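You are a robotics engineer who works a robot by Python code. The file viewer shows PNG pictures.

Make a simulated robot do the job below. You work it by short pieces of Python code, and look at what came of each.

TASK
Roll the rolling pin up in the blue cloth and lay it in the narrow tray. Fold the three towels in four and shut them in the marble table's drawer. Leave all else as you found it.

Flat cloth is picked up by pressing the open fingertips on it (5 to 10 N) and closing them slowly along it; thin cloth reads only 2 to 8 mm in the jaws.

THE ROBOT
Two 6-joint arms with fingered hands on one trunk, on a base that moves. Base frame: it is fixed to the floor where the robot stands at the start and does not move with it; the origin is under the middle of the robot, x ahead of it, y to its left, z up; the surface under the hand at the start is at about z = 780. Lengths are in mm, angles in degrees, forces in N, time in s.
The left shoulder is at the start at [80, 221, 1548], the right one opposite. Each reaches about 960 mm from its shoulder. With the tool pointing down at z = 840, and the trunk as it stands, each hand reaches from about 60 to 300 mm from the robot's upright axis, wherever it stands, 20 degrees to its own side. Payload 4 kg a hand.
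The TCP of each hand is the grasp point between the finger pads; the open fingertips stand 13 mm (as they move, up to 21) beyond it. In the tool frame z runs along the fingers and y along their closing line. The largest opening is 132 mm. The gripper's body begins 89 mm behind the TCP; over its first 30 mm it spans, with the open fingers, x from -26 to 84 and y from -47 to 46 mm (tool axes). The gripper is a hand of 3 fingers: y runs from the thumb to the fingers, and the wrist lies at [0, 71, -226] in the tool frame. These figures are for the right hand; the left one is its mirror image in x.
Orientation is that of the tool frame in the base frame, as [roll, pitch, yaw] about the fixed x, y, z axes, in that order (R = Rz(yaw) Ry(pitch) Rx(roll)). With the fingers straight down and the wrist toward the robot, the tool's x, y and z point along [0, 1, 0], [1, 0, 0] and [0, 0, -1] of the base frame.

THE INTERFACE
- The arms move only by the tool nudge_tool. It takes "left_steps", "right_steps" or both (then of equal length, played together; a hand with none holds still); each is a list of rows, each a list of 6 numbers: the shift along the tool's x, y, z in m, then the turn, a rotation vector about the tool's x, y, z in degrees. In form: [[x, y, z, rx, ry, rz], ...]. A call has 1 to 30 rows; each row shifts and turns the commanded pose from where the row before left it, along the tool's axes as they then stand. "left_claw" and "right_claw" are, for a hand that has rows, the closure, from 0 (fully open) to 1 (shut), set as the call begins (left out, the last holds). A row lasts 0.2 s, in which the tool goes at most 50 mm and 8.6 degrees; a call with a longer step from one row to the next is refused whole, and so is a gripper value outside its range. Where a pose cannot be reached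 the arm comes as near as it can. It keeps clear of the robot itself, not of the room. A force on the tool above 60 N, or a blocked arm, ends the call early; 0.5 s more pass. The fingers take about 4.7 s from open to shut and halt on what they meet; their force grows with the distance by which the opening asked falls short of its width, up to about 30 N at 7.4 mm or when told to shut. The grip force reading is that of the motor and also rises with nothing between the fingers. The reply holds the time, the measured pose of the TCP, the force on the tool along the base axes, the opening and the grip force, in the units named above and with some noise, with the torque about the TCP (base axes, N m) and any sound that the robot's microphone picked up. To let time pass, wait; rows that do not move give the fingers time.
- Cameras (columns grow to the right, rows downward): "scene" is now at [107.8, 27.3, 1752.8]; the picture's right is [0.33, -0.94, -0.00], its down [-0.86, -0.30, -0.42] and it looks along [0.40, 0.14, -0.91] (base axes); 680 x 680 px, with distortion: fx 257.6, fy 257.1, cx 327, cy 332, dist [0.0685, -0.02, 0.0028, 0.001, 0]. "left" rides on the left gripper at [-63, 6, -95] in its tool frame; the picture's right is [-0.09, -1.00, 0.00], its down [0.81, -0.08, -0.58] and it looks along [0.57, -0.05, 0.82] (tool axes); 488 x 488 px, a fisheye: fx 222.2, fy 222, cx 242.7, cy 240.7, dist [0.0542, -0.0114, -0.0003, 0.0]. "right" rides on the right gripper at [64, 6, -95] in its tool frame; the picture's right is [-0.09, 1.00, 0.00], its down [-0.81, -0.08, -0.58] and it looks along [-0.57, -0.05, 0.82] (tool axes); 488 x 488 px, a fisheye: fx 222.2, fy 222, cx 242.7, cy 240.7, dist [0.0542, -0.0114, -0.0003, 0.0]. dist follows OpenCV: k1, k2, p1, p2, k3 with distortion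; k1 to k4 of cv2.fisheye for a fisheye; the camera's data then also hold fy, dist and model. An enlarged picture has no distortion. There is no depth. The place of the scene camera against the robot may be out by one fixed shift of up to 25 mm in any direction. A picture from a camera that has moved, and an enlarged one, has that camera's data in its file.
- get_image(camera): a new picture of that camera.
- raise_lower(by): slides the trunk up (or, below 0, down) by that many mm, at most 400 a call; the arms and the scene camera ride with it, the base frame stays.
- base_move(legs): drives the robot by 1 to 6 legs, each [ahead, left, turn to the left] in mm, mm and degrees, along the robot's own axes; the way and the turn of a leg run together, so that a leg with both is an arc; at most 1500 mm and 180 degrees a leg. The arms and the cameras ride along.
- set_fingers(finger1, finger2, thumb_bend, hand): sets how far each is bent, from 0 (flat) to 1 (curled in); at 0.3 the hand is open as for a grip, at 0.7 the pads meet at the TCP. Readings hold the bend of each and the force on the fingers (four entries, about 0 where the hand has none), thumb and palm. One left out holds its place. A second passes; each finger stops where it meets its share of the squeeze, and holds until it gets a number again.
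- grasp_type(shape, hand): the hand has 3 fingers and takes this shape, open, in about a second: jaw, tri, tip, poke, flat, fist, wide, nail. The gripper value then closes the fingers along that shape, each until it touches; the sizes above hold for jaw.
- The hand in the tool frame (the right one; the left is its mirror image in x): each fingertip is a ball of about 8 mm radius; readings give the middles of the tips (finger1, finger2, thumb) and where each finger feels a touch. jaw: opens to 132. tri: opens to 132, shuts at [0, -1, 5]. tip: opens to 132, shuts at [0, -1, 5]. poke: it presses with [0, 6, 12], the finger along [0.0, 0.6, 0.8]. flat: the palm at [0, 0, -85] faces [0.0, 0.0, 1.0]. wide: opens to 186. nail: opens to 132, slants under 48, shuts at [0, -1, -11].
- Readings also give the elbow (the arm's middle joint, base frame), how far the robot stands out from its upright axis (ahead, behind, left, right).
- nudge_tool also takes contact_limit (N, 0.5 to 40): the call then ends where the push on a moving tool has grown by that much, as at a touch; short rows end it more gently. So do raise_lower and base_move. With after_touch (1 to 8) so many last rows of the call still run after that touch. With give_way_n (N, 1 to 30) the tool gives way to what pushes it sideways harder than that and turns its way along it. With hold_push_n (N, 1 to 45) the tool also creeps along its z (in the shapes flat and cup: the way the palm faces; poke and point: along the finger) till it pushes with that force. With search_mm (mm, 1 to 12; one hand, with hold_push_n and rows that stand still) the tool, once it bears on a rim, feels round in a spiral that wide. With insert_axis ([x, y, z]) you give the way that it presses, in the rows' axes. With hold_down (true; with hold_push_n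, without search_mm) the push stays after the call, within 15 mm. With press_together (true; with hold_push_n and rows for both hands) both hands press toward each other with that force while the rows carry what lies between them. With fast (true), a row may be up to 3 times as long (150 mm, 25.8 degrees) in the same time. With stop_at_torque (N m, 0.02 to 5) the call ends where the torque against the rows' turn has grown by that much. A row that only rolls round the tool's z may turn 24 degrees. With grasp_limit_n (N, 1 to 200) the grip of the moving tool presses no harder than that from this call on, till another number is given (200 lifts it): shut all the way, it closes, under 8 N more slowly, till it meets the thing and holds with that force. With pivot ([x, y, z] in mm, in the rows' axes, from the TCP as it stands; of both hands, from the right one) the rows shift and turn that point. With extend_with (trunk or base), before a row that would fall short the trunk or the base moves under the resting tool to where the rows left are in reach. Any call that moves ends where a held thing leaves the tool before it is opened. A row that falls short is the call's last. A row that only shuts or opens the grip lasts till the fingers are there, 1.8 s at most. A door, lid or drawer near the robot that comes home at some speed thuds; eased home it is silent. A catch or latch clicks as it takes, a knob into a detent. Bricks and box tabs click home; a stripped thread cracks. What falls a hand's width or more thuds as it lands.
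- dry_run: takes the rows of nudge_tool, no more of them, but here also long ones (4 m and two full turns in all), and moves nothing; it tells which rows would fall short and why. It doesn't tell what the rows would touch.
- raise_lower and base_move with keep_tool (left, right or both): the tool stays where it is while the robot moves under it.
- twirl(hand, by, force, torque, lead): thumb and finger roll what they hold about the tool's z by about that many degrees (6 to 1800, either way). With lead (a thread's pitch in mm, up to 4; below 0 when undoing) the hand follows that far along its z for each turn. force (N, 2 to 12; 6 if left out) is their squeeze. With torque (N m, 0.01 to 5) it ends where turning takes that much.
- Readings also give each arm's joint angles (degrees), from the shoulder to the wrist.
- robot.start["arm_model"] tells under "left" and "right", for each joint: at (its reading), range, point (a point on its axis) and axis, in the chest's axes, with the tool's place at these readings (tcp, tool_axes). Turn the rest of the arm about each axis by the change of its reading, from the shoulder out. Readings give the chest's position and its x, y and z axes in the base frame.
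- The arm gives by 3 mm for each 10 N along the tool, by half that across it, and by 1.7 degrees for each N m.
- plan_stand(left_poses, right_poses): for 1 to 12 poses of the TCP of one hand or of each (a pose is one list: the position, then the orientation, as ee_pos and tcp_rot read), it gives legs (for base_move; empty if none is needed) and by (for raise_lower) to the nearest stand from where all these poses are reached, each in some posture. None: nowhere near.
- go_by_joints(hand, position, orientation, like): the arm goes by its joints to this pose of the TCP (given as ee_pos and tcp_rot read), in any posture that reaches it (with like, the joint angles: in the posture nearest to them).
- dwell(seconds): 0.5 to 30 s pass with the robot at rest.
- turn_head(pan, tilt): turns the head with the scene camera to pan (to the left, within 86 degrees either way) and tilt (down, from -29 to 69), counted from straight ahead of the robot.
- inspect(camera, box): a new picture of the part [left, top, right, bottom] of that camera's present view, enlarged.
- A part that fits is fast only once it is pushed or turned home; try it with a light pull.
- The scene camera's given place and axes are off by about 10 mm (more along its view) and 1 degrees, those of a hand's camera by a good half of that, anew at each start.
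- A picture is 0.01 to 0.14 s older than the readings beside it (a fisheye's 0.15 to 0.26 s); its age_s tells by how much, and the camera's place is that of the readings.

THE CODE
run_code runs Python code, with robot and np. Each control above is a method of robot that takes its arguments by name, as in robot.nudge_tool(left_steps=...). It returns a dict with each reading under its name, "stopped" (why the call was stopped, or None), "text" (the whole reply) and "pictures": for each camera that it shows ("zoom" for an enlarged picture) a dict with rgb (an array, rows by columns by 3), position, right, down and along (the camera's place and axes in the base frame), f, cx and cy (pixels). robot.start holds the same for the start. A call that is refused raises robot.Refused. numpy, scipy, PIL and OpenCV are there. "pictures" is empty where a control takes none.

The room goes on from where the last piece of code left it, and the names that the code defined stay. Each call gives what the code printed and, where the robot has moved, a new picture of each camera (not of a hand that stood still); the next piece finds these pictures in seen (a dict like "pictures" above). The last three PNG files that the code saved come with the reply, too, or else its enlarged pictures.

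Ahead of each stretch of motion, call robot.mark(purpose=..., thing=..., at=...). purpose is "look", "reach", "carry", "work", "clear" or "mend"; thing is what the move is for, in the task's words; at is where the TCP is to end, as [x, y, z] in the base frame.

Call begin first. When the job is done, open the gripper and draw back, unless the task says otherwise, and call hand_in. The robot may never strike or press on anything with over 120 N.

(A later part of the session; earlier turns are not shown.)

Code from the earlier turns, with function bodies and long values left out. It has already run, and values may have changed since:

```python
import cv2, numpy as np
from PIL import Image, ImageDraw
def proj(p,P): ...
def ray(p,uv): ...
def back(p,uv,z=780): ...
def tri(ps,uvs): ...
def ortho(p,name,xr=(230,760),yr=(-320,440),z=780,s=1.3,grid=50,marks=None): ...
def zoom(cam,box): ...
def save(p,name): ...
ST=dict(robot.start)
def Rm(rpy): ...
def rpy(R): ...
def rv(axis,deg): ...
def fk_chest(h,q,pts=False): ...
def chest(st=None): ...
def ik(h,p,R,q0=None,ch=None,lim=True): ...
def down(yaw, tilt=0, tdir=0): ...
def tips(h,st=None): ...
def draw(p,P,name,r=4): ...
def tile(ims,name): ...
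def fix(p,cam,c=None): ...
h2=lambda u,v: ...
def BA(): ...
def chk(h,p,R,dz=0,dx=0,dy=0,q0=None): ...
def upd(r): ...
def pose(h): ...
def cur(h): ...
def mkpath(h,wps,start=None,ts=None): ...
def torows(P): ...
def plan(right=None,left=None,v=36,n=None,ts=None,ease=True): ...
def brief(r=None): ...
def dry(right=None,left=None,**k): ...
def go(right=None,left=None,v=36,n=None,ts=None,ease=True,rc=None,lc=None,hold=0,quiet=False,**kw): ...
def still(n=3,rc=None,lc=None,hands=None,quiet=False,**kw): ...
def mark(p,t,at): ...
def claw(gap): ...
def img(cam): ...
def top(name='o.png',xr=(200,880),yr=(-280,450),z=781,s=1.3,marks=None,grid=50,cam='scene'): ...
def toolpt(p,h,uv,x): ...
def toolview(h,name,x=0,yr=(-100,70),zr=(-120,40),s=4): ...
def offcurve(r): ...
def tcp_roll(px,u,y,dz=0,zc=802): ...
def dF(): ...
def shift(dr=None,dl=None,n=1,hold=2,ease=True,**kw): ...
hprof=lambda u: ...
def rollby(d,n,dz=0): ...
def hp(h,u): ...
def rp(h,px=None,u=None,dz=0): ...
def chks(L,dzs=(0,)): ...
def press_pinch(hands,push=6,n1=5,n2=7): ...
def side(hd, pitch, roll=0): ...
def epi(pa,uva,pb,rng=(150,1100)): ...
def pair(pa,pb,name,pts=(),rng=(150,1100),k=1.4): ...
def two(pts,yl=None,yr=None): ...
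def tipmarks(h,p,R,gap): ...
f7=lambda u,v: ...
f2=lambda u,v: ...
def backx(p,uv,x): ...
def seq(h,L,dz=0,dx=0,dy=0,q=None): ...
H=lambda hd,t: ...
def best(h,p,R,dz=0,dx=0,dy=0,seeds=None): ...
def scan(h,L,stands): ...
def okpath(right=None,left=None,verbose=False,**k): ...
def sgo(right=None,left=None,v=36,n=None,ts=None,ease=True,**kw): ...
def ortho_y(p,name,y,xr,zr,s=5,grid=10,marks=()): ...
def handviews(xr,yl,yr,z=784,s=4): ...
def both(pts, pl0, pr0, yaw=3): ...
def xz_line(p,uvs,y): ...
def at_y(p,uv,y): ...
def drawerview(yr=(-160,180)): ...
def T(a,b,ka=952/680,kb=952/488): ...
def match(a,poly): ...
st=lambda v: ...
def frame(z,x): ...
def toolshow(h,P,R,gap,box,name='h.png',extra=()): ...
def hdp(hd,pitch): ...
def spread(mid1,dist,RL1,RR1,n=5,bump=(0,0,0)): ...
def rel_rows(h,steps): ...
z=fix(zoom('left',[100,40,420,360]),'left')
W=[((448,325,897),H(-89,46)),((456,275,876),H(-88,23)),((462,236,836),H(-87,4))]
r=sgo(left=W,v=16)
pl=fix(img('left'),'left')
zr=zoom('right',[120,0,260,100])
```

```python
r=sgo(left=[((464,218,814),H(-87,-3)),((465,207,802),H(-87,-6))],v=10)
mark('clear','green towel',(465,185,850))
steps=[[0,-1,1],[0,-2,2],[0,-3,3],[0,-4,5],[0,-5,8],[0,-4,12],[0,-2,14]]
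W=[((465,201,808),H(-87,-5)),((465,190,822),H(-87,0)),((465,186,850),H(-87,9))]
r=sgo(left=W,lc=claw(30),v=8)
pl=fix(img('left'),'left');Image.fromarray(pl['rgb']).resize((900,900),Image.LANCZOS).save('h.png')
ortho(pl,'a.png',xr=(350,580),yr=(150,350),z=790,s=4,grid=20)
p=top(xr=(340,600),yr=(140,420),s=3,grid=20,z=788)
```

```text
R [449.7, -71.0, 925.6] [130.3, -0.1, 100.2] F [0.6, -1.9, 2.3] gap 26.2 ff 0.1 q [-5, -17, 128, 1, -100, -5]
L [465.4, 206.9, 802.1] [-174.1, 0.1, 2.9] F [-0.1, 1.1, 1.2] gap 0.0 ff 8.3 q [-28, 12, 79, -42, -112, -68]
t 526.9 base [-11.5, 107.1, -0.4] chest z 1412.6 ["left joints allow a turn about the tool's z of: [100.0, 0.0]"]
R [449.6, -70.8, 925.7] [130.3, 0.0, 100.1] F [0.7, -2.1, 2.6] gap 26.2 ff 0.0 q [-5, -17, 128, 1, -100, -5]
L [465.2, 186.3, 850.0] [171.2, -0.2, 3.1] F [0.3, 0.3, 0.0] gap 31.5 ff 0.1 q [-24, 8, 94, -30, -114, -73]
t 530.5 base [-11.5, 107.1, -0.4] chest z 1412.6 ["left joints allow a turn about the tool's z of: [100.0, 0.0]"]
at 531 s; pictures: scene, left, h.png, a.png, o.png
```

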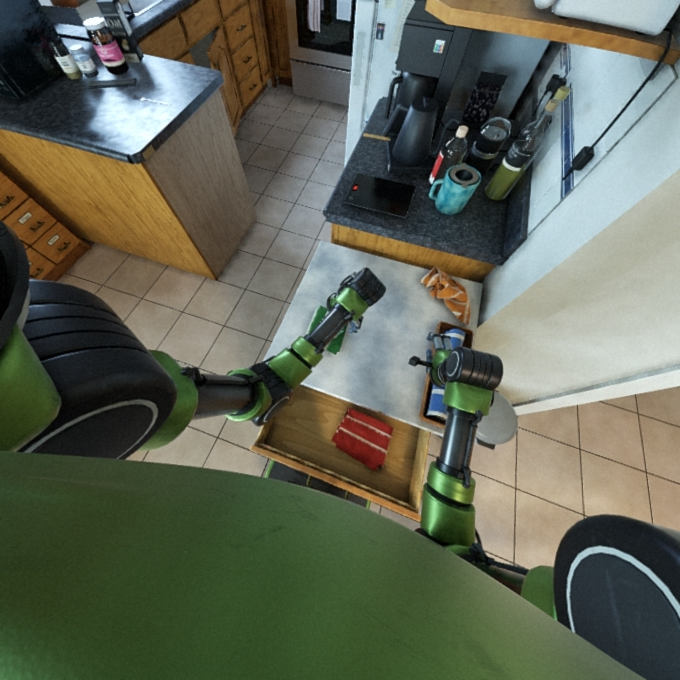

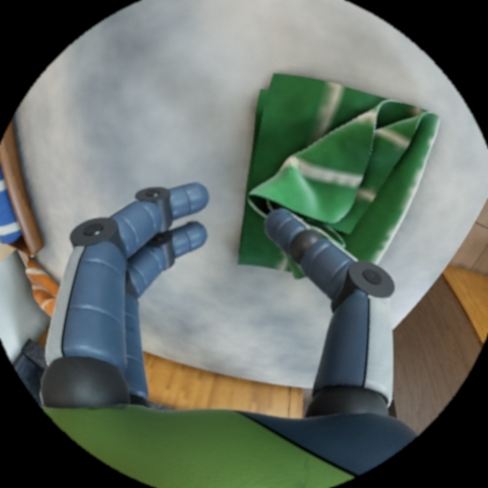

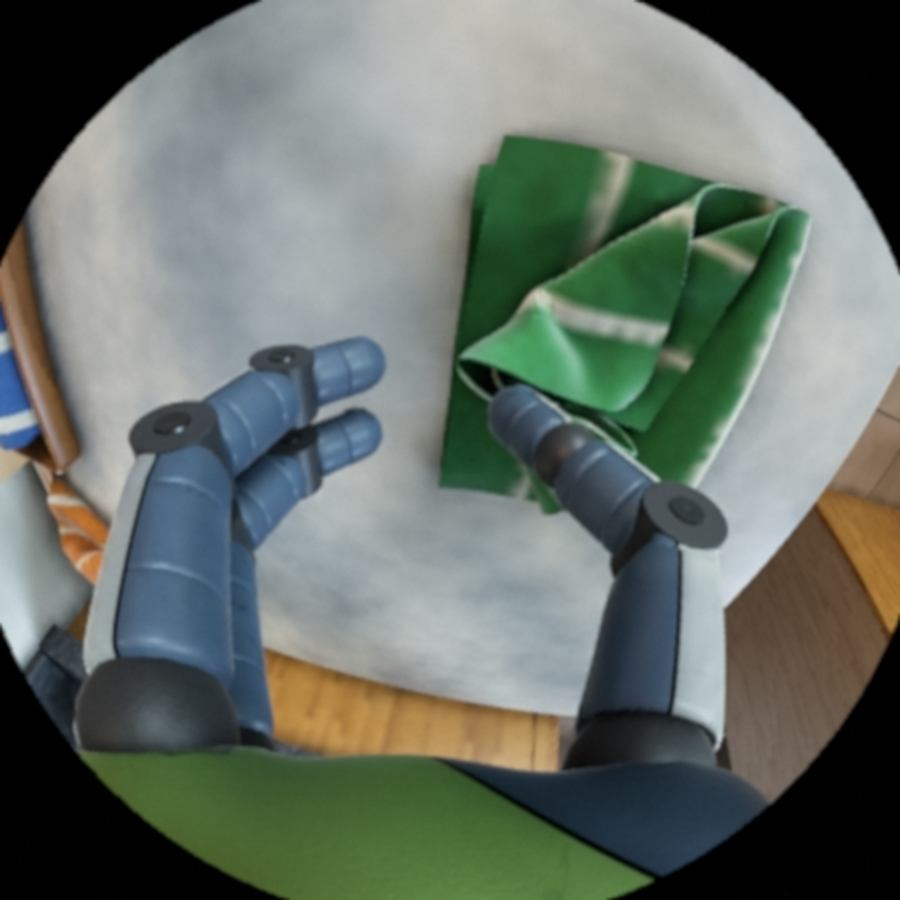

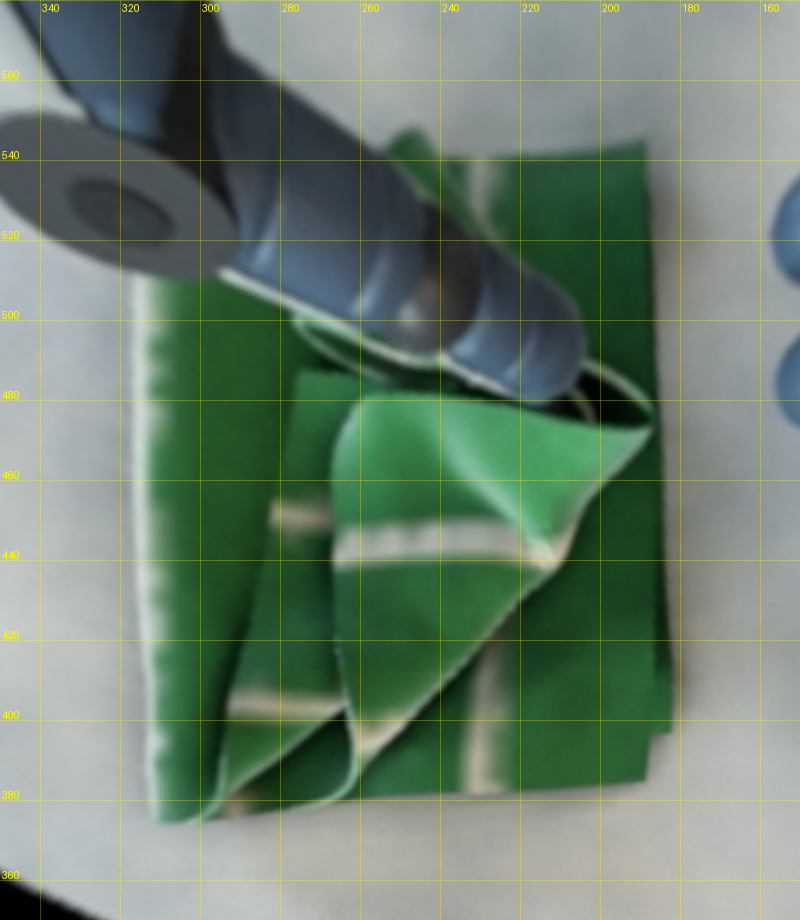

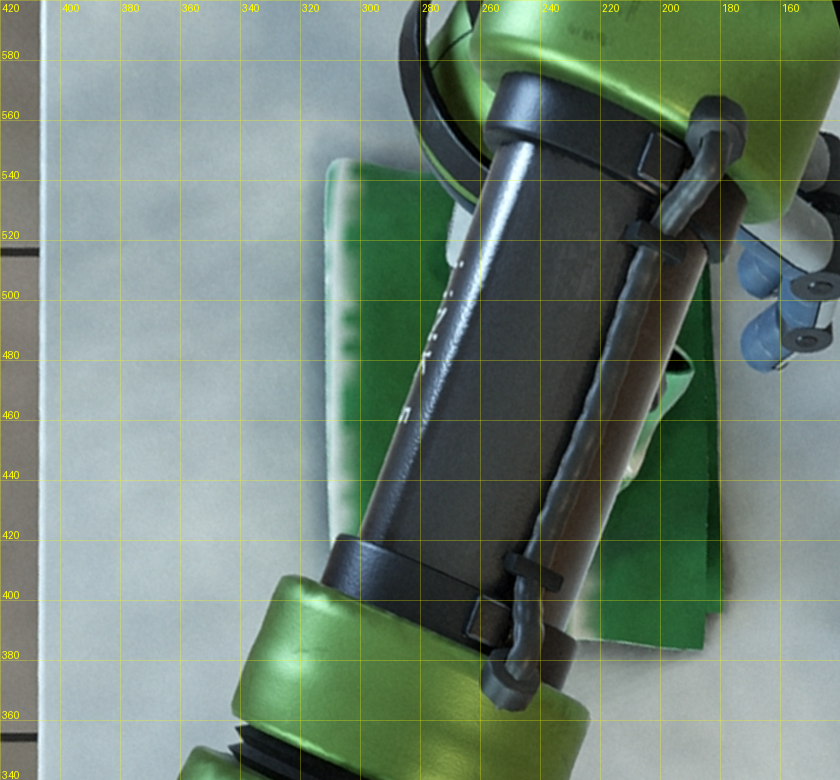

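```python
import inspect as _i
print(pose('left'), pose('right'), chest())
```

```text
<lambda> (hd, t)
(array([465.2, 186.3, 850. ]), array([[ 1. ,  0.1,  0. ],
       [ 0.1, -1. , -0.2],
       [ 0. ,  0.2, -1. ]])) (array([449.6, -70.8, 925.7]), array([[-0.2,  0.6,  0.8],
       [ 1. ,  0.1,  0.1],
       [ 0. ,  0.8, -0.6]])) (array([ -11.3,  107.2, 1412.6]), array([[ 1.,  0.,  0.],
       [-0.,  1., -0.],
       [-0.,  0.,  1.]]))
at 531 s; pictures: none, as the robot has not moved
```

```python
ps=img('scene'); save(ps,'s.png')
top('o.png',xr=(330,620),yr=(120,400),z=790,s=3.2,grid=25)
pl=img('left'); save(pl,'l.png')
```

```text
at 531 s; pictures: s.png, o.png, l.png
```

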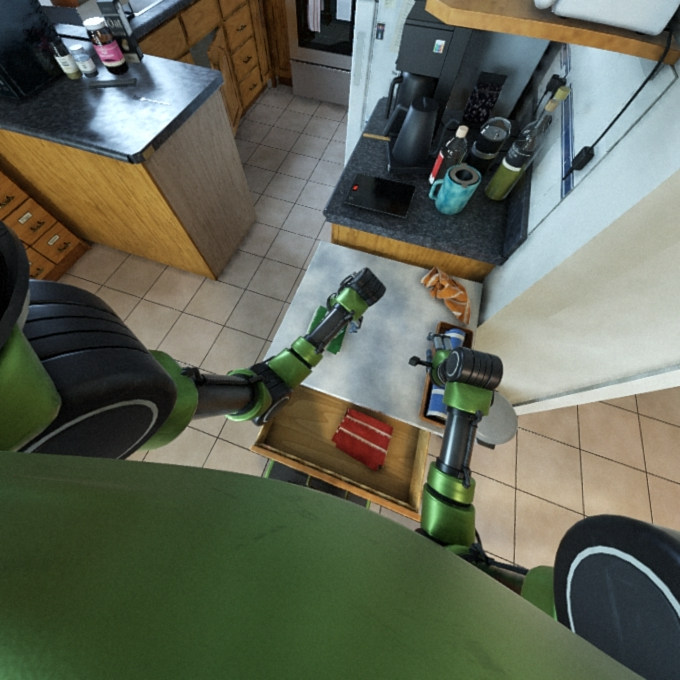

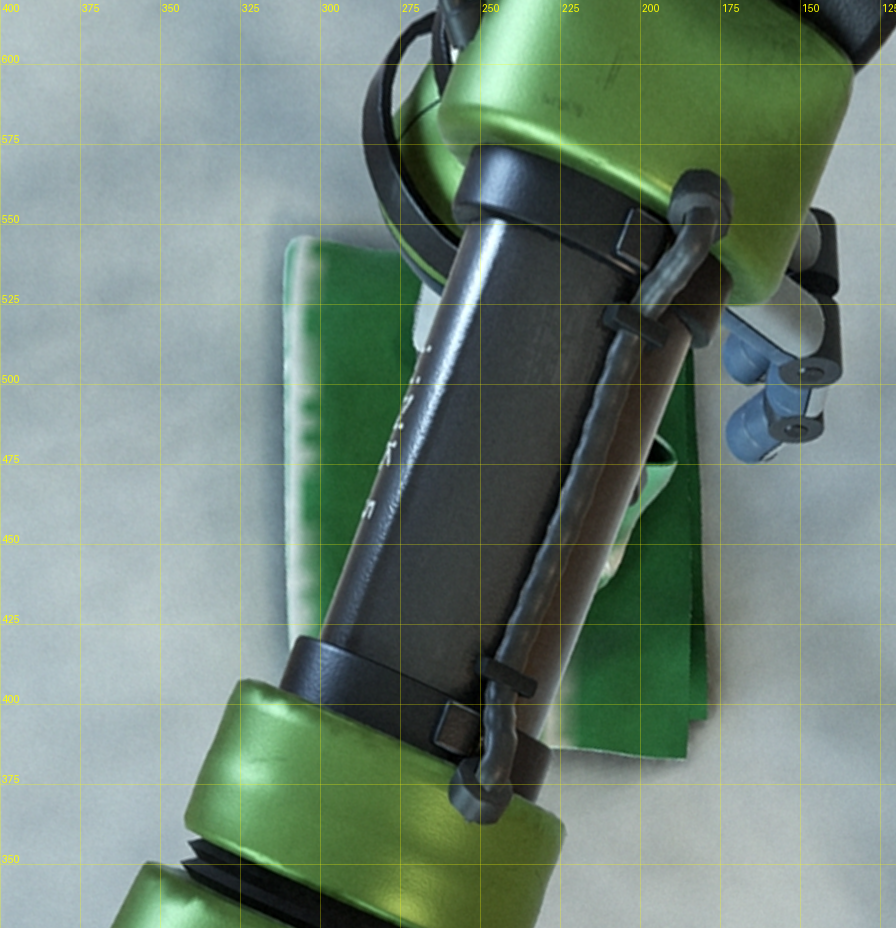

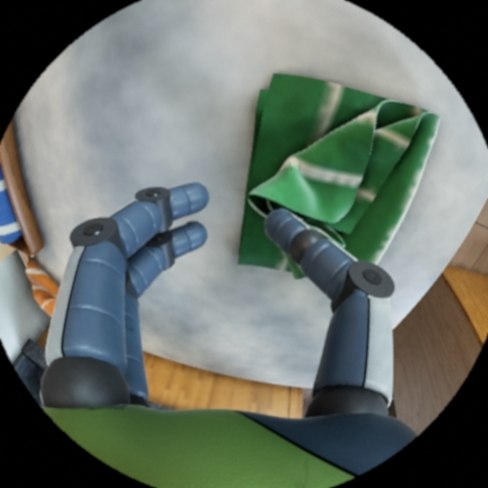

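```python
zl=zoom('left',[225,55,455,285]); save(zl,'zl.png')
pr=img('right'); save(pr,'r.png')
```

```text
at 531 s; pictures: zl.png, r.png
```

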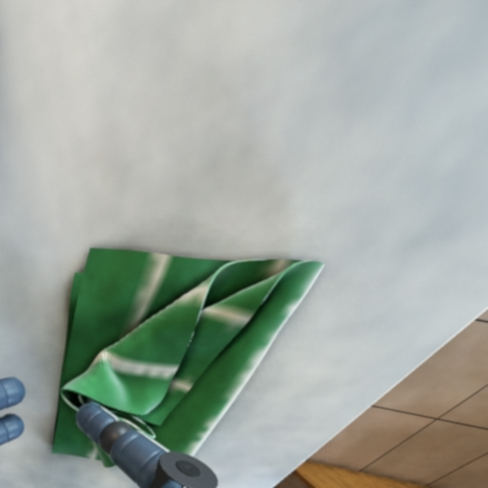

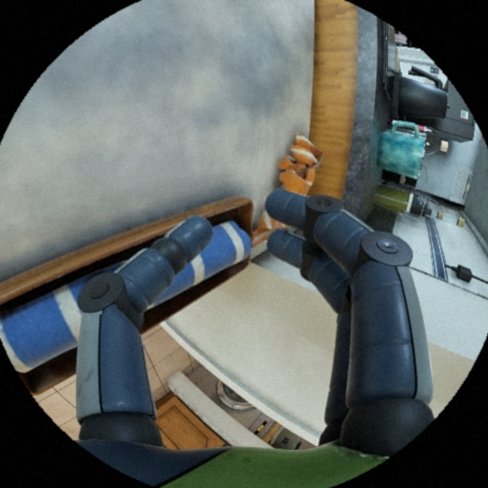

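```python
zl=fix(zoom('left',[215,120,425,330]),'left')
Image.fromarray(zl['rgb']).resize((976,976),Image.LANCZOS).save('zl.png')
p=fix(img('left'),'left')
ortho(p,'o.png',xr=(350,580),yr=(150,350),z=795,s=4.5,grid=20,marks=[tuple(t[:2]) for t in tips('left')])
print(tips('left'))
print({k:v for k,v in ST.items() if k!='pictures' and k!='text'} if isinstance(ST,dict) else ST)
```

```text
[[454.5 161.5 849.1]
 [478.6 163.6 848.6]
 [464.3 209.3 842.6]]
{'stopped': None, 't': 530.5, 'left_ee_pos': [465.2, 186.3, 850.0], 'left_tcp_rot': [171.2, -0.2, 3.1], 'left_wrist_force': [0.3, 0.3, 0.0], 'left_torque': [-0.07, 0.06, 0.01], 'left_finger_gap': 31.5, 'left_finger_force': 0.1, 'left_shape': 'jaw', 'left_bend': [0.61, 0.61, 0.6], 'left_finger forces': [0.0, 0.0, 0.0, 0.0, 0.1, 0.0], 'left_fingertips': [[-12.0, 23.8, 4.6], [12.1, 22.9, 5.0], [0.3, -23.9, 3.8]], 'left_joint angles': [-23.8, 8.5, 0.0, 94.0, -30.5, -114.4, -72.7], 'left_elbow': [152.0, 290.0, 1047.0], 'right_ee_pos': [449.6, -70.8, 925.7], 'right_tcp_rot': [130.3, 0.0, 100.1], 'right_wrist_force': [0.7, -2.1, 2.6], 'right_torque': [0.31, 0.37, 0.31], 'right_finger_gap': 26.2, 'right_finger_force': 0.0, 'right_shape': 'jaw', 'right_bend': [0.62, 0.62, 0.62], 'right_finger forces': [0.0, 0.0, 0.0, 0.0, 0.0, 0.0], 'right_fingertips': [[12.6, 20.9, 4.2], [-12.1, 20.8, 4.4], [-0.1, -22.4, 4.4]], 'right_joint angles': [-4.7, -17.4, 0.0, 127.6, 1.0, -100.4, -5.3], 'right_elbow': [-10.0, -119.0, 1044.0], 'trunk travel left (down, up)': [-665.0, 175.0], 'robot x, y, heading': [-11.5, 107.1, -0.4], 'stands out': [530.0, 290.0, 320.0, 300.0], 'chest position': [-11.3, 107.2, 1412.6], 'chest axes': [[1.0, -0.0028, -0.0015], [0.0028, 1.0, 0.0003], [0.0015, -0.0003, 1.0]], 'head pan, tilt': [19.6, 65.0], 'arm_model': {'left':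 {'at': [16.63, 38.97, 0.0, 24.84, -10.81, -102.35, -15.26], 'range': [[-107.0, 107.0], [-66.0, 124.0], [0.0, 0.0], [2.0, 147.0], [-164.0, 164.0], [-115.0, 115.0], [-172.0, 172.0]], 'point': [[75.6, 219.6, 104.1], [75.8, 219.7, 0.5], [143.9, 240.0, -86.8], [330.8, 295.8, -266.4], [409.1, 319.2, -348.6], [609.3, 378.9, -450.6], [564.5, 378.9, -504.4]], 'axis': [[-0.0027, -0.0008, 1.0], [0.2861, -0.9582, 0.0], [0.0, 0.0, 0.0], [0.2861, -0.9582, 0.0], [-0.861, -0.2571, 0.4388], [0.2022, -0.9647, -0.1684], [0.64, 0.0, 0.7684]], 'slides': [False, False, False, False, False, False, False], 'tcp': [539.4, 378.9, -676.5], 'tool_axes': [[0.0, 1.0, 0.0], [1.0, 0.0, 0.0036], [0.0036, 0.0, -1.0]]}, 'right': {'at': [-18.38, 8.21, 0.0, 68.46, 12.84, -114.53, 19.7], 'range': [[-107.0, 107.0], [-66.0, 124.0], [0.0, 0.0], [2.0, 147.0], [-164.0, 164.0], [-115.0, 115.0], [-172.0, 172.0]], 'point': [[75.6, -222.1, 103.8], [75.8, -222.0, 0.2], [91.4, -216.8, -111.1], [163.3, -193.0, -365.3], [256.2, -162.1, -427.2], [471.1, -90.7, -480.2], [426.4, -90.7, -534.0]], 'axis': [[0.0027, 0.0008, -1.0], [0.3154, -0.949, 0.0001], [0.0, 0.0, 0.0], [0.3154, -0.949, 0.0001], [0.924, 0.307, -0.2279], [0.2594, -0.9412, -0.2162], [-0.6392, 0.0005, -0.769]], 'slides': [False, False, False, False, False, False, False], 'tcp': [401.4, -90.5, -706.1], 'tool_axes': [[-0.0002, 1.0, 0.0008], [1.0, 0.0002, 0.0047], [0.0047, 0.0008, -1.0]]}}, "right joints allow a turn about the tool's z of": [180.0, -160.0], 'left_mean force': [0.23, 0.0, 1.13], 'right_mean force': [0.59, -1.98, 2.39], 'right_touch': [None, None, [0.1, -49.8, -6.3]], 'right hand out of reach, approached as far as the arm can': 'row 3 (row 3: the arm is stretched; short by 0.0 mm and 0.0 degrees)', "left joints allow a turn about the tool's z of":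 [100.0, 0.0], 'stopped in row 5 (left hand)': "the force on the tool changed by as much as was asked; the commanded pose now lies on the row's line, as far along as the tool got", 'left_touch': [None, None, [0.0, -26.9, 10.4]], 'stopped in row 3 (right hand)': "the force on the tool changed by as much as was asked; the commanded pose now lies on the row's line, as far along as the tool got", 'stopped in row 3 (left hand)': 'the held thing left the tool; the commanded pose is now the measured one', 'left hand out of reach, approached as far as the arm can': 'row 17 (row 17: joint 5 at its end (1 is at the shoulder); short by 3.0 mm and 3.0 degrees)'}
at 531 s; pictures: zl.png, o.png
```

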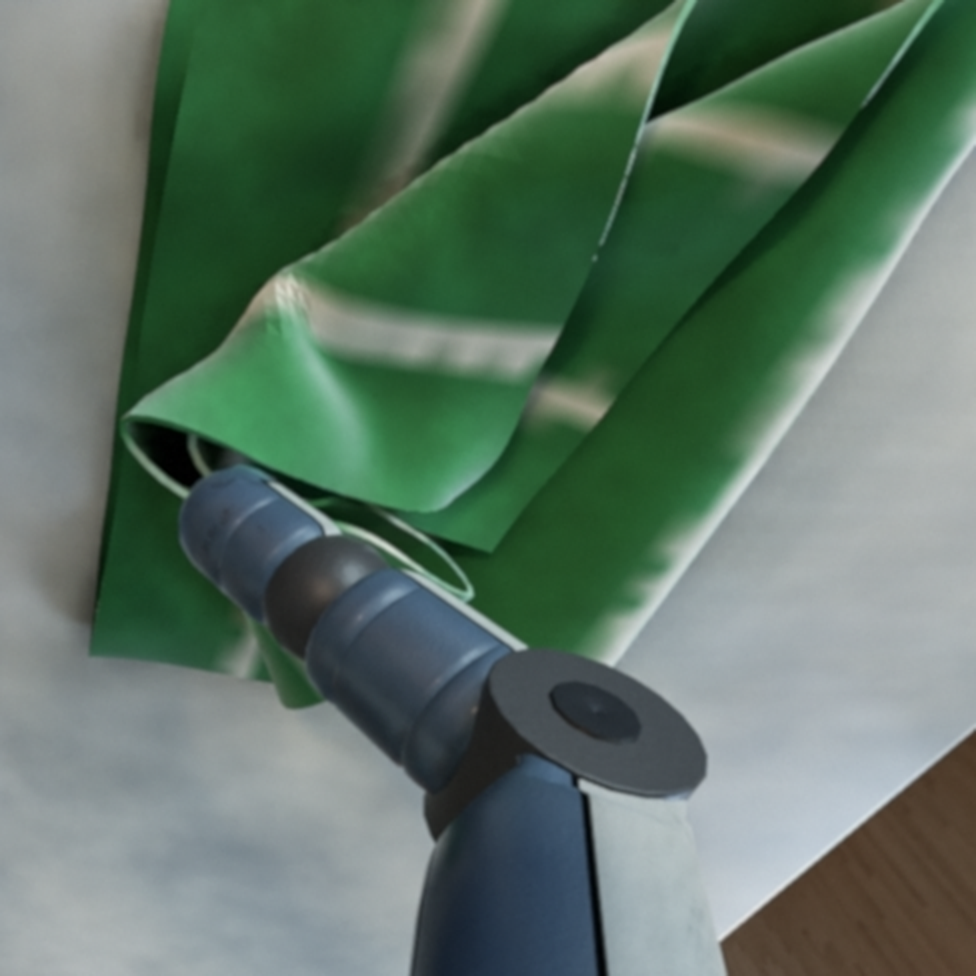

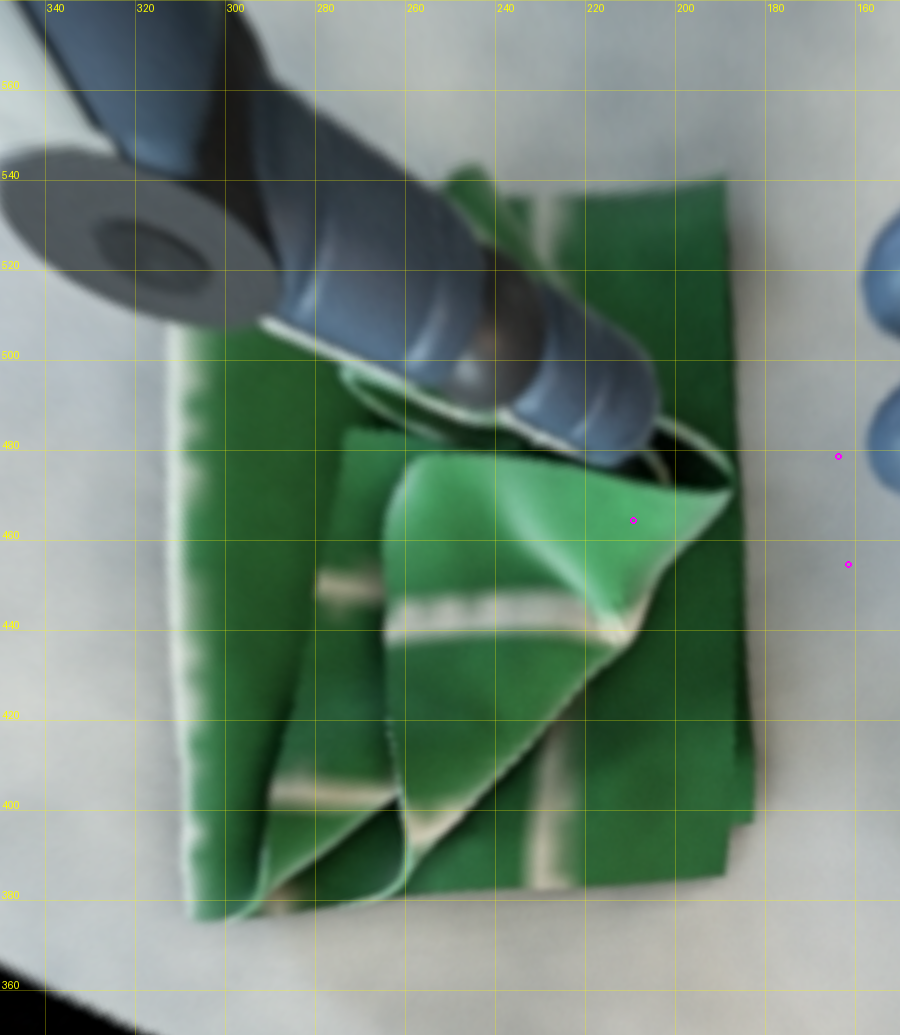

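```python
L={'a':((487,258,803),down(0)),'b':((470,190,803),down(0)),'c':((487,258,803),down(0,10,-90)),'d':((487,258,803),down(0,10,90)),'e':((487,258,803),down(-10,0,0)),'f':((487,258,803),down(0,5,0))}
scan('left',L,[(0,0,0),(50,0,0),(100,0,0),(150,0,0)])
```

```text
stand dz,dx,dy (0, 0, 0)
   a      [  -8.   25.   52.    6. -115.   10.] 61
   b      [ -17.   22.   58.   12. -115.   20.] 57
   c      [  -4.   23.   55.   12. -115.    2.] 60
   d      [ -13.   32.   41.    1. -115.   17.] 59
   e      [  -9.   27.   49.   -0. -115.   -1.] 63
   f      [  -9.   15.   70.    6. -115.   10.] 51
stand dz,dx,dy (50, 0, 0)
   a      [  -8.   23.   53.    6. -115.    9.] 19
   b      [ -16.   22.   56.   12. -115.   18.] 15
   c      [  -3.   22.   54.   11. -115.    1.] 18
   d      [ -12.   25.   49.    1. -115.   16.] 18
   e      [  -9.   23.   52.   -0. -115.   -1.] 20
   f      [  -8.   17.   64.    5. -115.    9.] 11
stand dz,dx,dy (100, 0, 0)
   a      [  -8.   25.   43.    5. -108.    8.] 0
   b      [ -16.   24.   44.   11. -107.   16.] 0
   c      [  -3.   24.   44.   10. -108.   -1.] 0
   d      [ -12.   27.   39.    1. -107.   16.] 0
   e      [  -9.   25.   43.   -0. -108.   -1.] 0
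   f      [  -8.   20.   53.    5. -107.    8.] 0
stand dz,dx,dy (150, 0, 0)
   a      [ -8.  37.  12.   5. -88.   6.] 7
   b      [-16.  37.  12.  10. -87.  12.] 6
   c      [ -3.  37.  12.  10. -88.  -4.] 7
   d      [-12.  37.  12.   1. -89.  16.] 13
   e      [ -9.  37.  12.  -0. -88.  -0.] 8
   f      [ -8.  28.  29.   5. -92.   7.] 0
at 531 s; pictures: none, as the robot has not moved
```

```python
PL0=fix(img('left'),'left')
mark('reach','green towel flaps',[487,250,850])
r=upd(robot.raise_lower(by=90))
r=sgo(left=[((487,250,850),down(0))],lc=claw(8),hold=1)
p=fix(img('left'),'left');PL1=p
ortho(p,'o.png',xr=(350,580),yr=(150,350),z=795,s=4.5,grid=20,marks=[tuple(t[:2]) for t in tips('left')])
print(tips('left'))
```

```text
16 rows: left hand would fall short: row 3, 4, 5, 6, 7, 8, 9, 10, 11, 12, 13, 14 (row 3: joint 5 at its end (1 is at the shoulder); short by 5.0 mm and 5.0 degrees; the last pose is in reach with the trunk moved by 50.0 mm; with extend_with the robot looks for a place from which the rows are in reach)
left fingertips at the last pose, as now bent (base frame): [[511.0, 238.0, 846.0], [511.0, 262.0, 846.0], [464.0, 250.0, 847.0]]
NOT RUN
[[454.1 161.5 938.3]
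 [478.1 163.6 937.8]
 [463.9 209.3 931.8]]
at 532 s; pictures: scene, right, left, o.png
```

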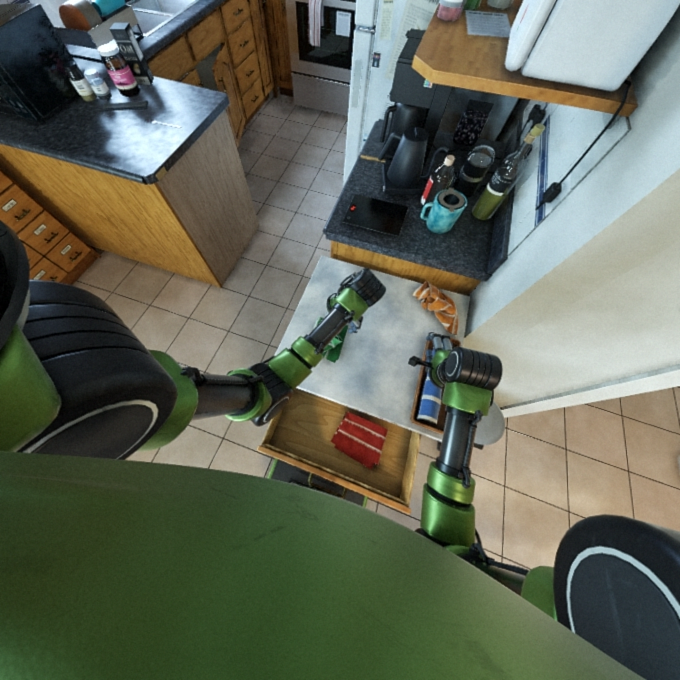

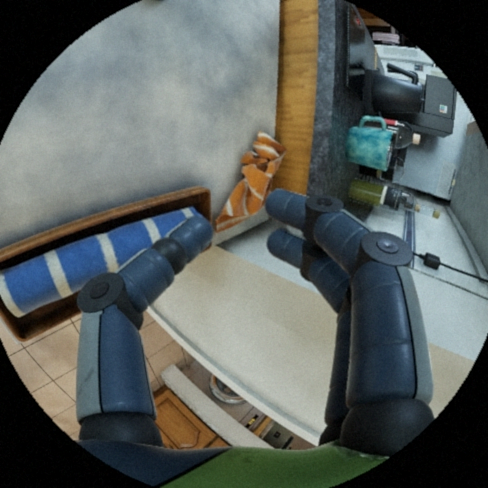

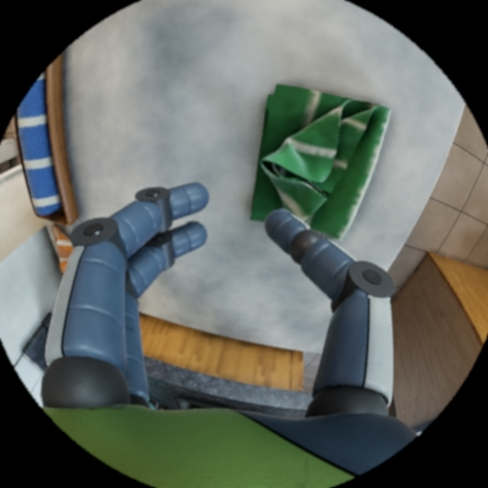

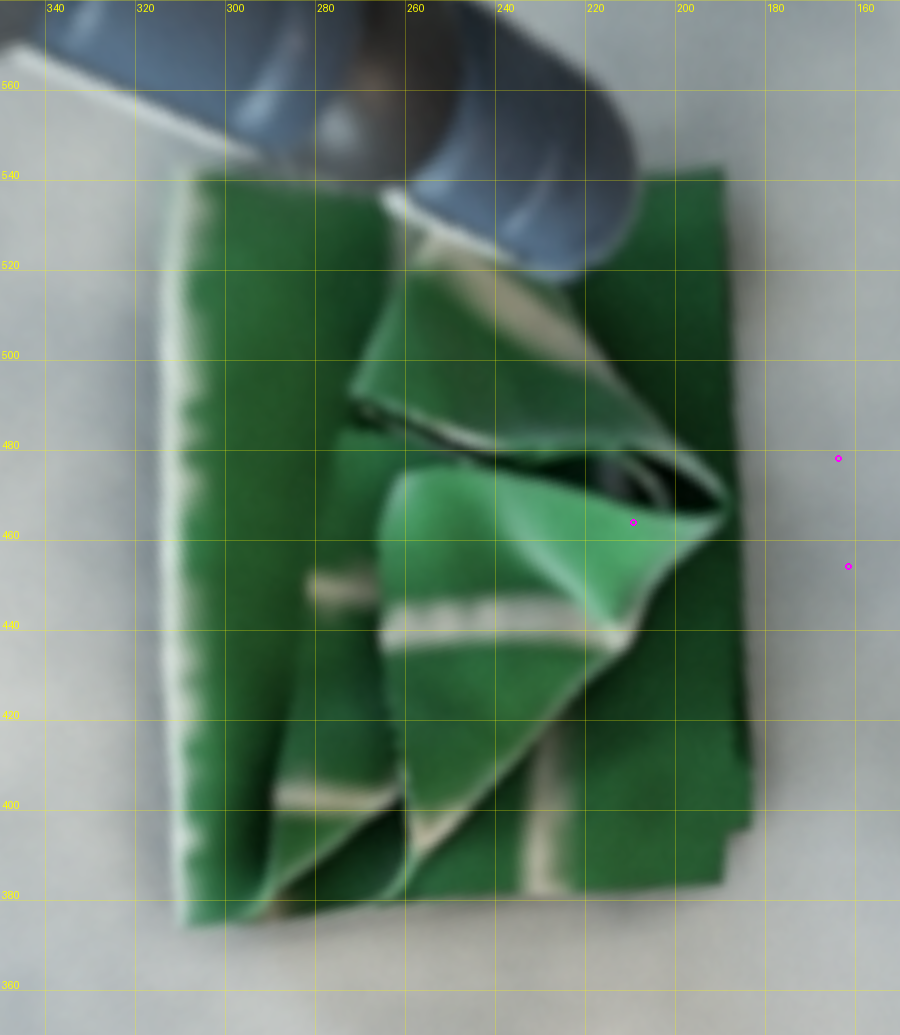

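```python
for t1,t2 in [(14,5),(18,6),(22,8)]:
    W=[((470,215,890),down(-43,t1,-20)),((478,248,850),down(0,t2,0))]
    if okpath(left=W): break
print(t1,t2)
r=sgo(left=W,lc=claw(8),hold=1)
p=fix(img('left'),'left');PL2=p
ortho(p,'o.png',xr=(350,580),yr=(150,350),z=800,s=4.5,grid=20,marks=[tuple(t[:2]) for t in tips('left')])
print(tips('left'))
```

```text
16 rows: left hand would fall short: row 5, 7, 9, 10, 11, 12, 13, 14 (row 5: joint 5 at its end (1 is at the shoulder); short by 2.0 mm and 3.0 degrees; the last pose is in reach with the trunk moved by 50.0 mm; with extend_with the robot looks for a place from which the rows are in reach)
left fingertips at the last pose, as now bent (base frame): [[502.0, 237.0, 848.0], [502.0, 261.0, 848.0], [455.0, 248.0, 845.0]]
16 rows: left hand would fall short: row 12, 13, 14 (row 12: joint 5 at its end (1 is at the shoulder); short by 6.0 mm and 6.0 degrees; the last pose is in reach with the trunk moved by 50.0 mm; with extend_with the robot looks for a place from which the rows are in reach)
left fingertips at the last pose, as now bent (base frame): [[502.0, 236.0, 848.0], [502.0, 260.0, 848.0], [455.0, 248.0, 844.0]]
16 rows: left hand would fall short: row 14, 15 (row 14: joint 5 at its end (1 is at the shoulder); short by 3.0 mm and 4.0 degrees; the last pose is in reach with the trunk moved by 50.0 mm; with extend_with the robot looks for a place from which the rows are in reach)
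left fingertips at the last pose, as now bent (base frame): [[502.0, 236.0, 849.0], [502.0, 260.0, 849.0], [455.0, 248.0, 844.0]]
22 8
16 rows: left hand would fall short: row 14, 15 (row 14: joint 5 at its end (1 is at the shoulder); short by 3.0 mm and 4.0 degrees; the last pose is in reach with the trunk moved by 50.0 mm; with extend_with the robot looks for a place from which the rows are in reach)
left fingertips at the last pose, as now bent (base frame): [[502.0, 236.0, 849.0], [502.0, 260.0, 849.0], [455.0, 248.0, 844.0]]
NOT RUN
[[454.1 161.5 938.3]
 [478.1 163.6 937.8]
 [463.9 209.3 931.8]]
at 532 s; pictures: scene, o.png
```

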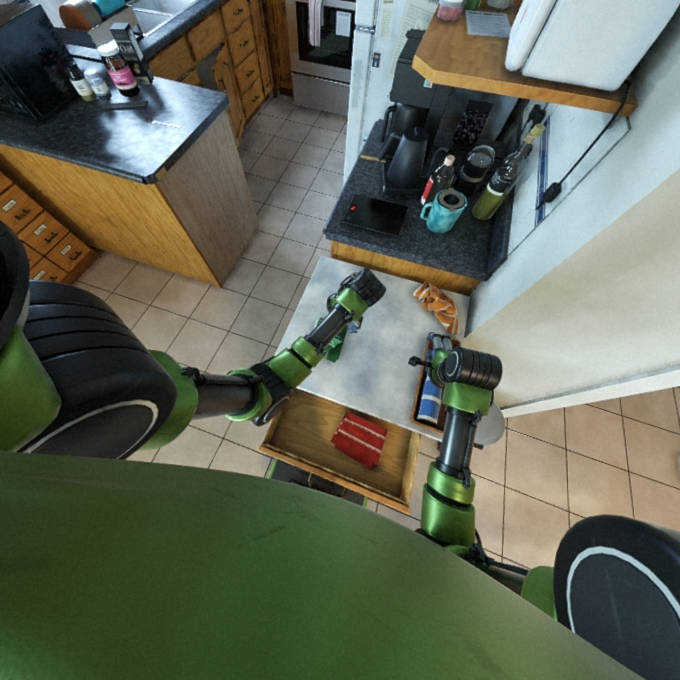

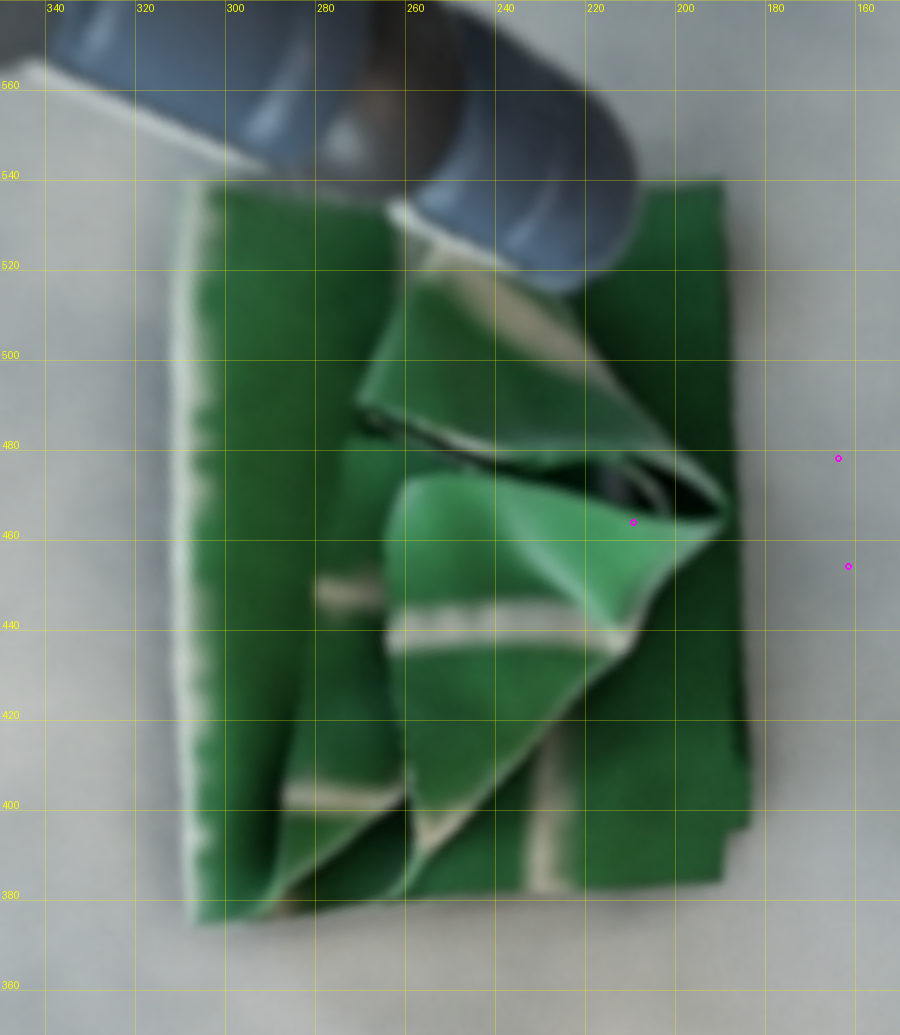

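```python
W=[((470,215,890),down(-43,22,-20)),((474,248,846),down(0,14,0))]
r=sgo(left=W,lc=claw(8),hold=1)
p=fix(img('left'),'left');PL2=p
ortho(p,'o.png',xr=(350,580),yr=(150,350),z=800,s=4.5,grid=20,marks=[tuple(t[:2]) for t in tips('left')])
print(tips('left'))
print(okpath(left=[((478,250,812),down(0,3,0)),((478,250,800),down(0))]))
```

```text
R [449.8, -70.1, 1015.6] [130.3, 0.0, 100.1] F [0.4, -2.1, 1.9] gap 26.2 ff 0.0 q [-5, -17, 128, 1, -100, -5]
L [474.2, 248.1, 846.6] [166.0, 0.0, 90.2] F [0.6, 0.3, 1.6] gap 6.6 ff 0.0 q [-11, 8, 80, 5, -113, 12]
t 535.8 base [-11.5, 107.1, -0.4] chest z 1502.5 ["left joints allow a turn about the tool's z of: [190.0, -160.0]"]
[[486.9 235.5 844.2]
 [486.5 260.5 844.5]
 [462.7 247.6 839.2]]
True
at 536 s; pictures: scene, left, o.png
```

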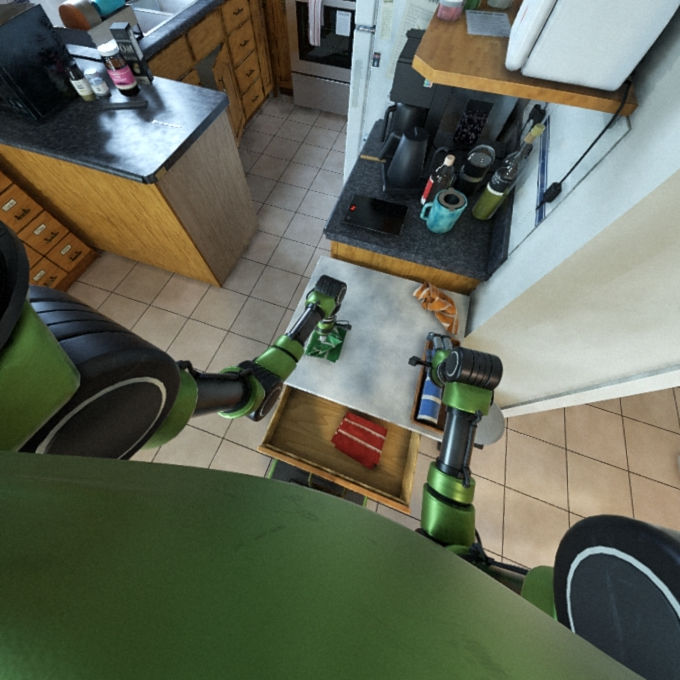

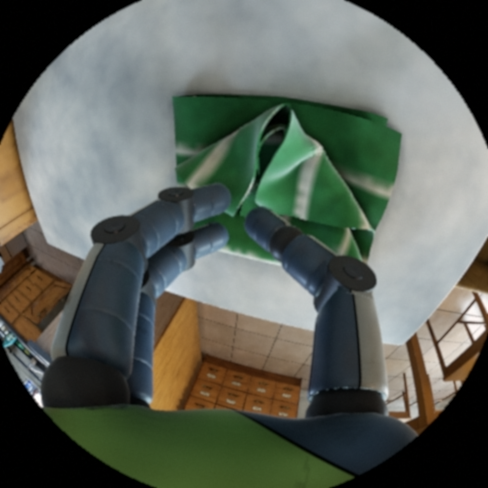

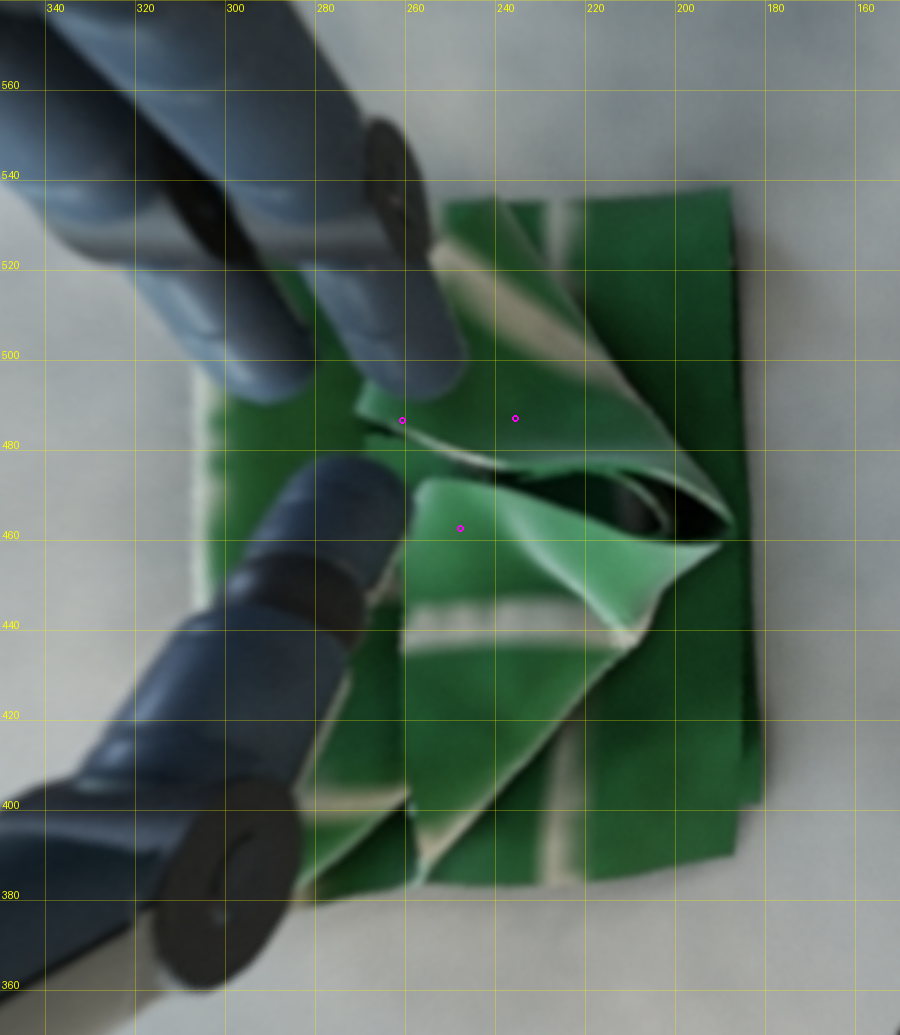

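```python
zz,I=toolshow('left',(476,250,802),down(0),4,[165,75,405,315])
def o2ray(p,x,y,z):
    c=np.array(p['position']);d=np.array([x,y,z])-c;return c,d/np.linalg.norm(d)
def tri_o(lst):
    A=np.zeros((3,3));b=np.zeros(3)
    for p,x,y,z in lst:
        c,d=o2ray(p,x,y,z);M=np.eye(3)-np.outer(d,d);A+=M;b+=M@c
    X=np.linalg.solve(A,b);return X.round(1),[round(float(np.linalg.norm(np.cross(X-o2ray(*l)[0],o2ray(*l)[1]))),1) for l in lst]
print('inner tip',tri_o([(PL0,484.5,273.5,795),(PL1,484.3,275,795),(PL2,483,269,800)]))
print('far tip',tri_o([(PL0,498,274,795),(PL1,492,272,795),(PL2,488,271,800)]))
print('apex',tri_o([(PL0,471,188,795),(PL1,465,190,795),(PL2,460,189,800)]))
print('upper',tri_o([(PL0,479,257,795),(PL1,475.5,260,795),(PL2,473.5,256,800)]))
print('kink',tri_o([(PL0,438,210,795),(PL1,437,211,795),(PL2,437,209,800)]))
print('corner near',tri_o([(PL0,385,189,795),(PL1,384,189,795),(PL2,390,187,800)]))
print('corner far',tri_o([(PL0,541,189,795),(PL1,543,189,795),(PL2,538,188,800)]))
```

```text
inner tip (array([485.6, 275.3, 791. ]), [0.8, 0.9, 1.3])
far tip (array([485.7, 264.9, 813.1]), [1.2, 1.4, 1.5])
apex (array([458.7, 189.8, 822.7]), [0.4, 1.1, 0.8])
upper (array([473.8, 255.5, 802.9]), [2.1, 2.5, 1.0])
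kink (array([436.9, 209.9, 798.1]), [0.5, 0.9, 0.7])
corner near (array([383.3, 188. , 784.3]), [0.6, 0.7, 1.2])
corner far (array([544.5, 188.5, 790.8]), [0.3, 0.8, 1.1])
at 536 s; pictures: h.png
```

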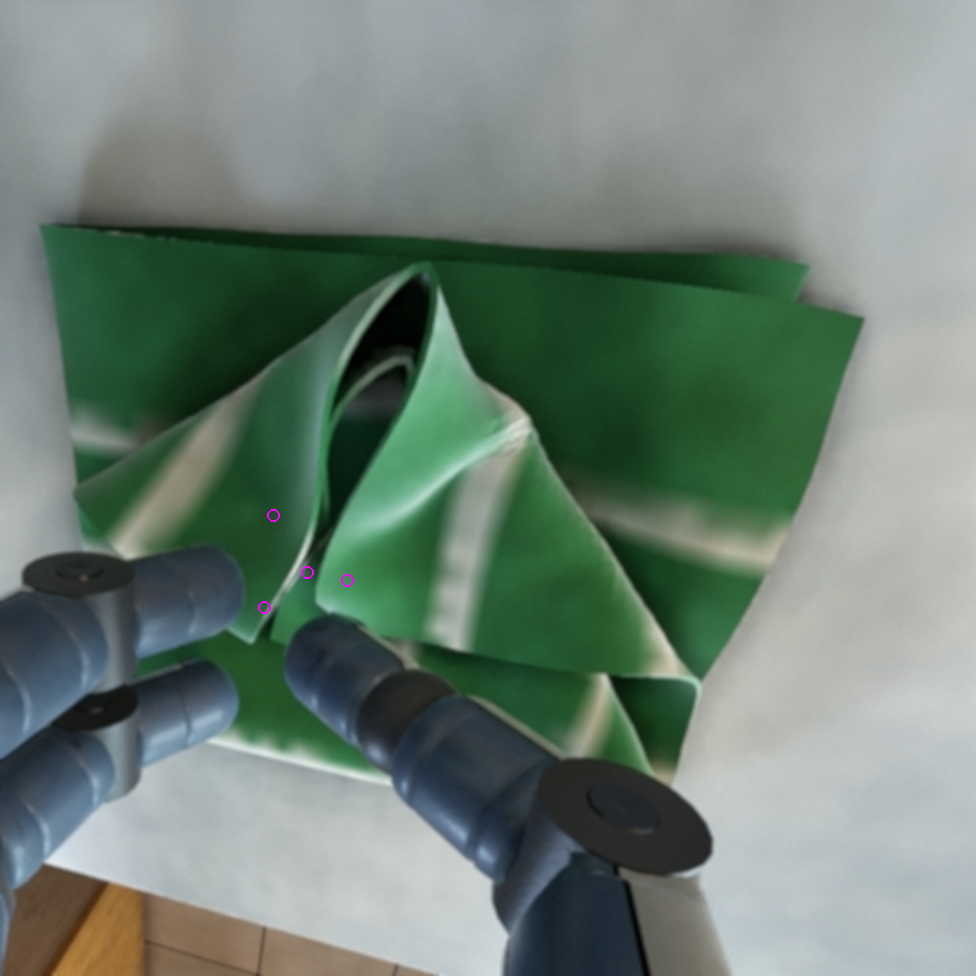

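```python
mark('work','green towel flaps',[480,254,803])
r=sgo(left=[((479,253,818),down(0,4,0)),((480,254,809),down(0))],v=20,lc=claw(4))
r=shift(dl=(0,0,-12),n=6,hold=0,ease=False,contact_limit=3)
print(tips('left'))
zl=fix(zoom('left',[130,60,400,330]),'left');Image.fromarray(zl['rgb']).resize((976,976),Image.LANCZOS).save('zl.png')
```

```text
R [449.8, -70.1, 1015.6] [130.2, 0.0, 100.1] F [0.9, -2.0, 2.1] gap 26.2 ff 0.0 q [-5, -17, 128, 1, -100, -5]
L [480.0, 254.0, 809.5] [-179.8, 0.0, 89.9] F [0.3, 0.0, 1.4] gap 4.2 ff 0.1 q [-9, 21, 53, 6, -114, 9]
t 537.6 base [-11.5, 107.1, -0.4] chest z 1502.5 ["left joints allow a turn about the tool's z of: [180.0, -160.0]"]
STOPPED stopped in row 6 (left hand): the force on the tool changed by as much as was asked; the commanded pose now lies on the row's line, as far along as the tool got
[[489.5 242.1 795.4]
 [490.8 264.6 794.9]
 [469.3 253.  797. ]]
at 540 s; pictures: scene, left, zl.png
```

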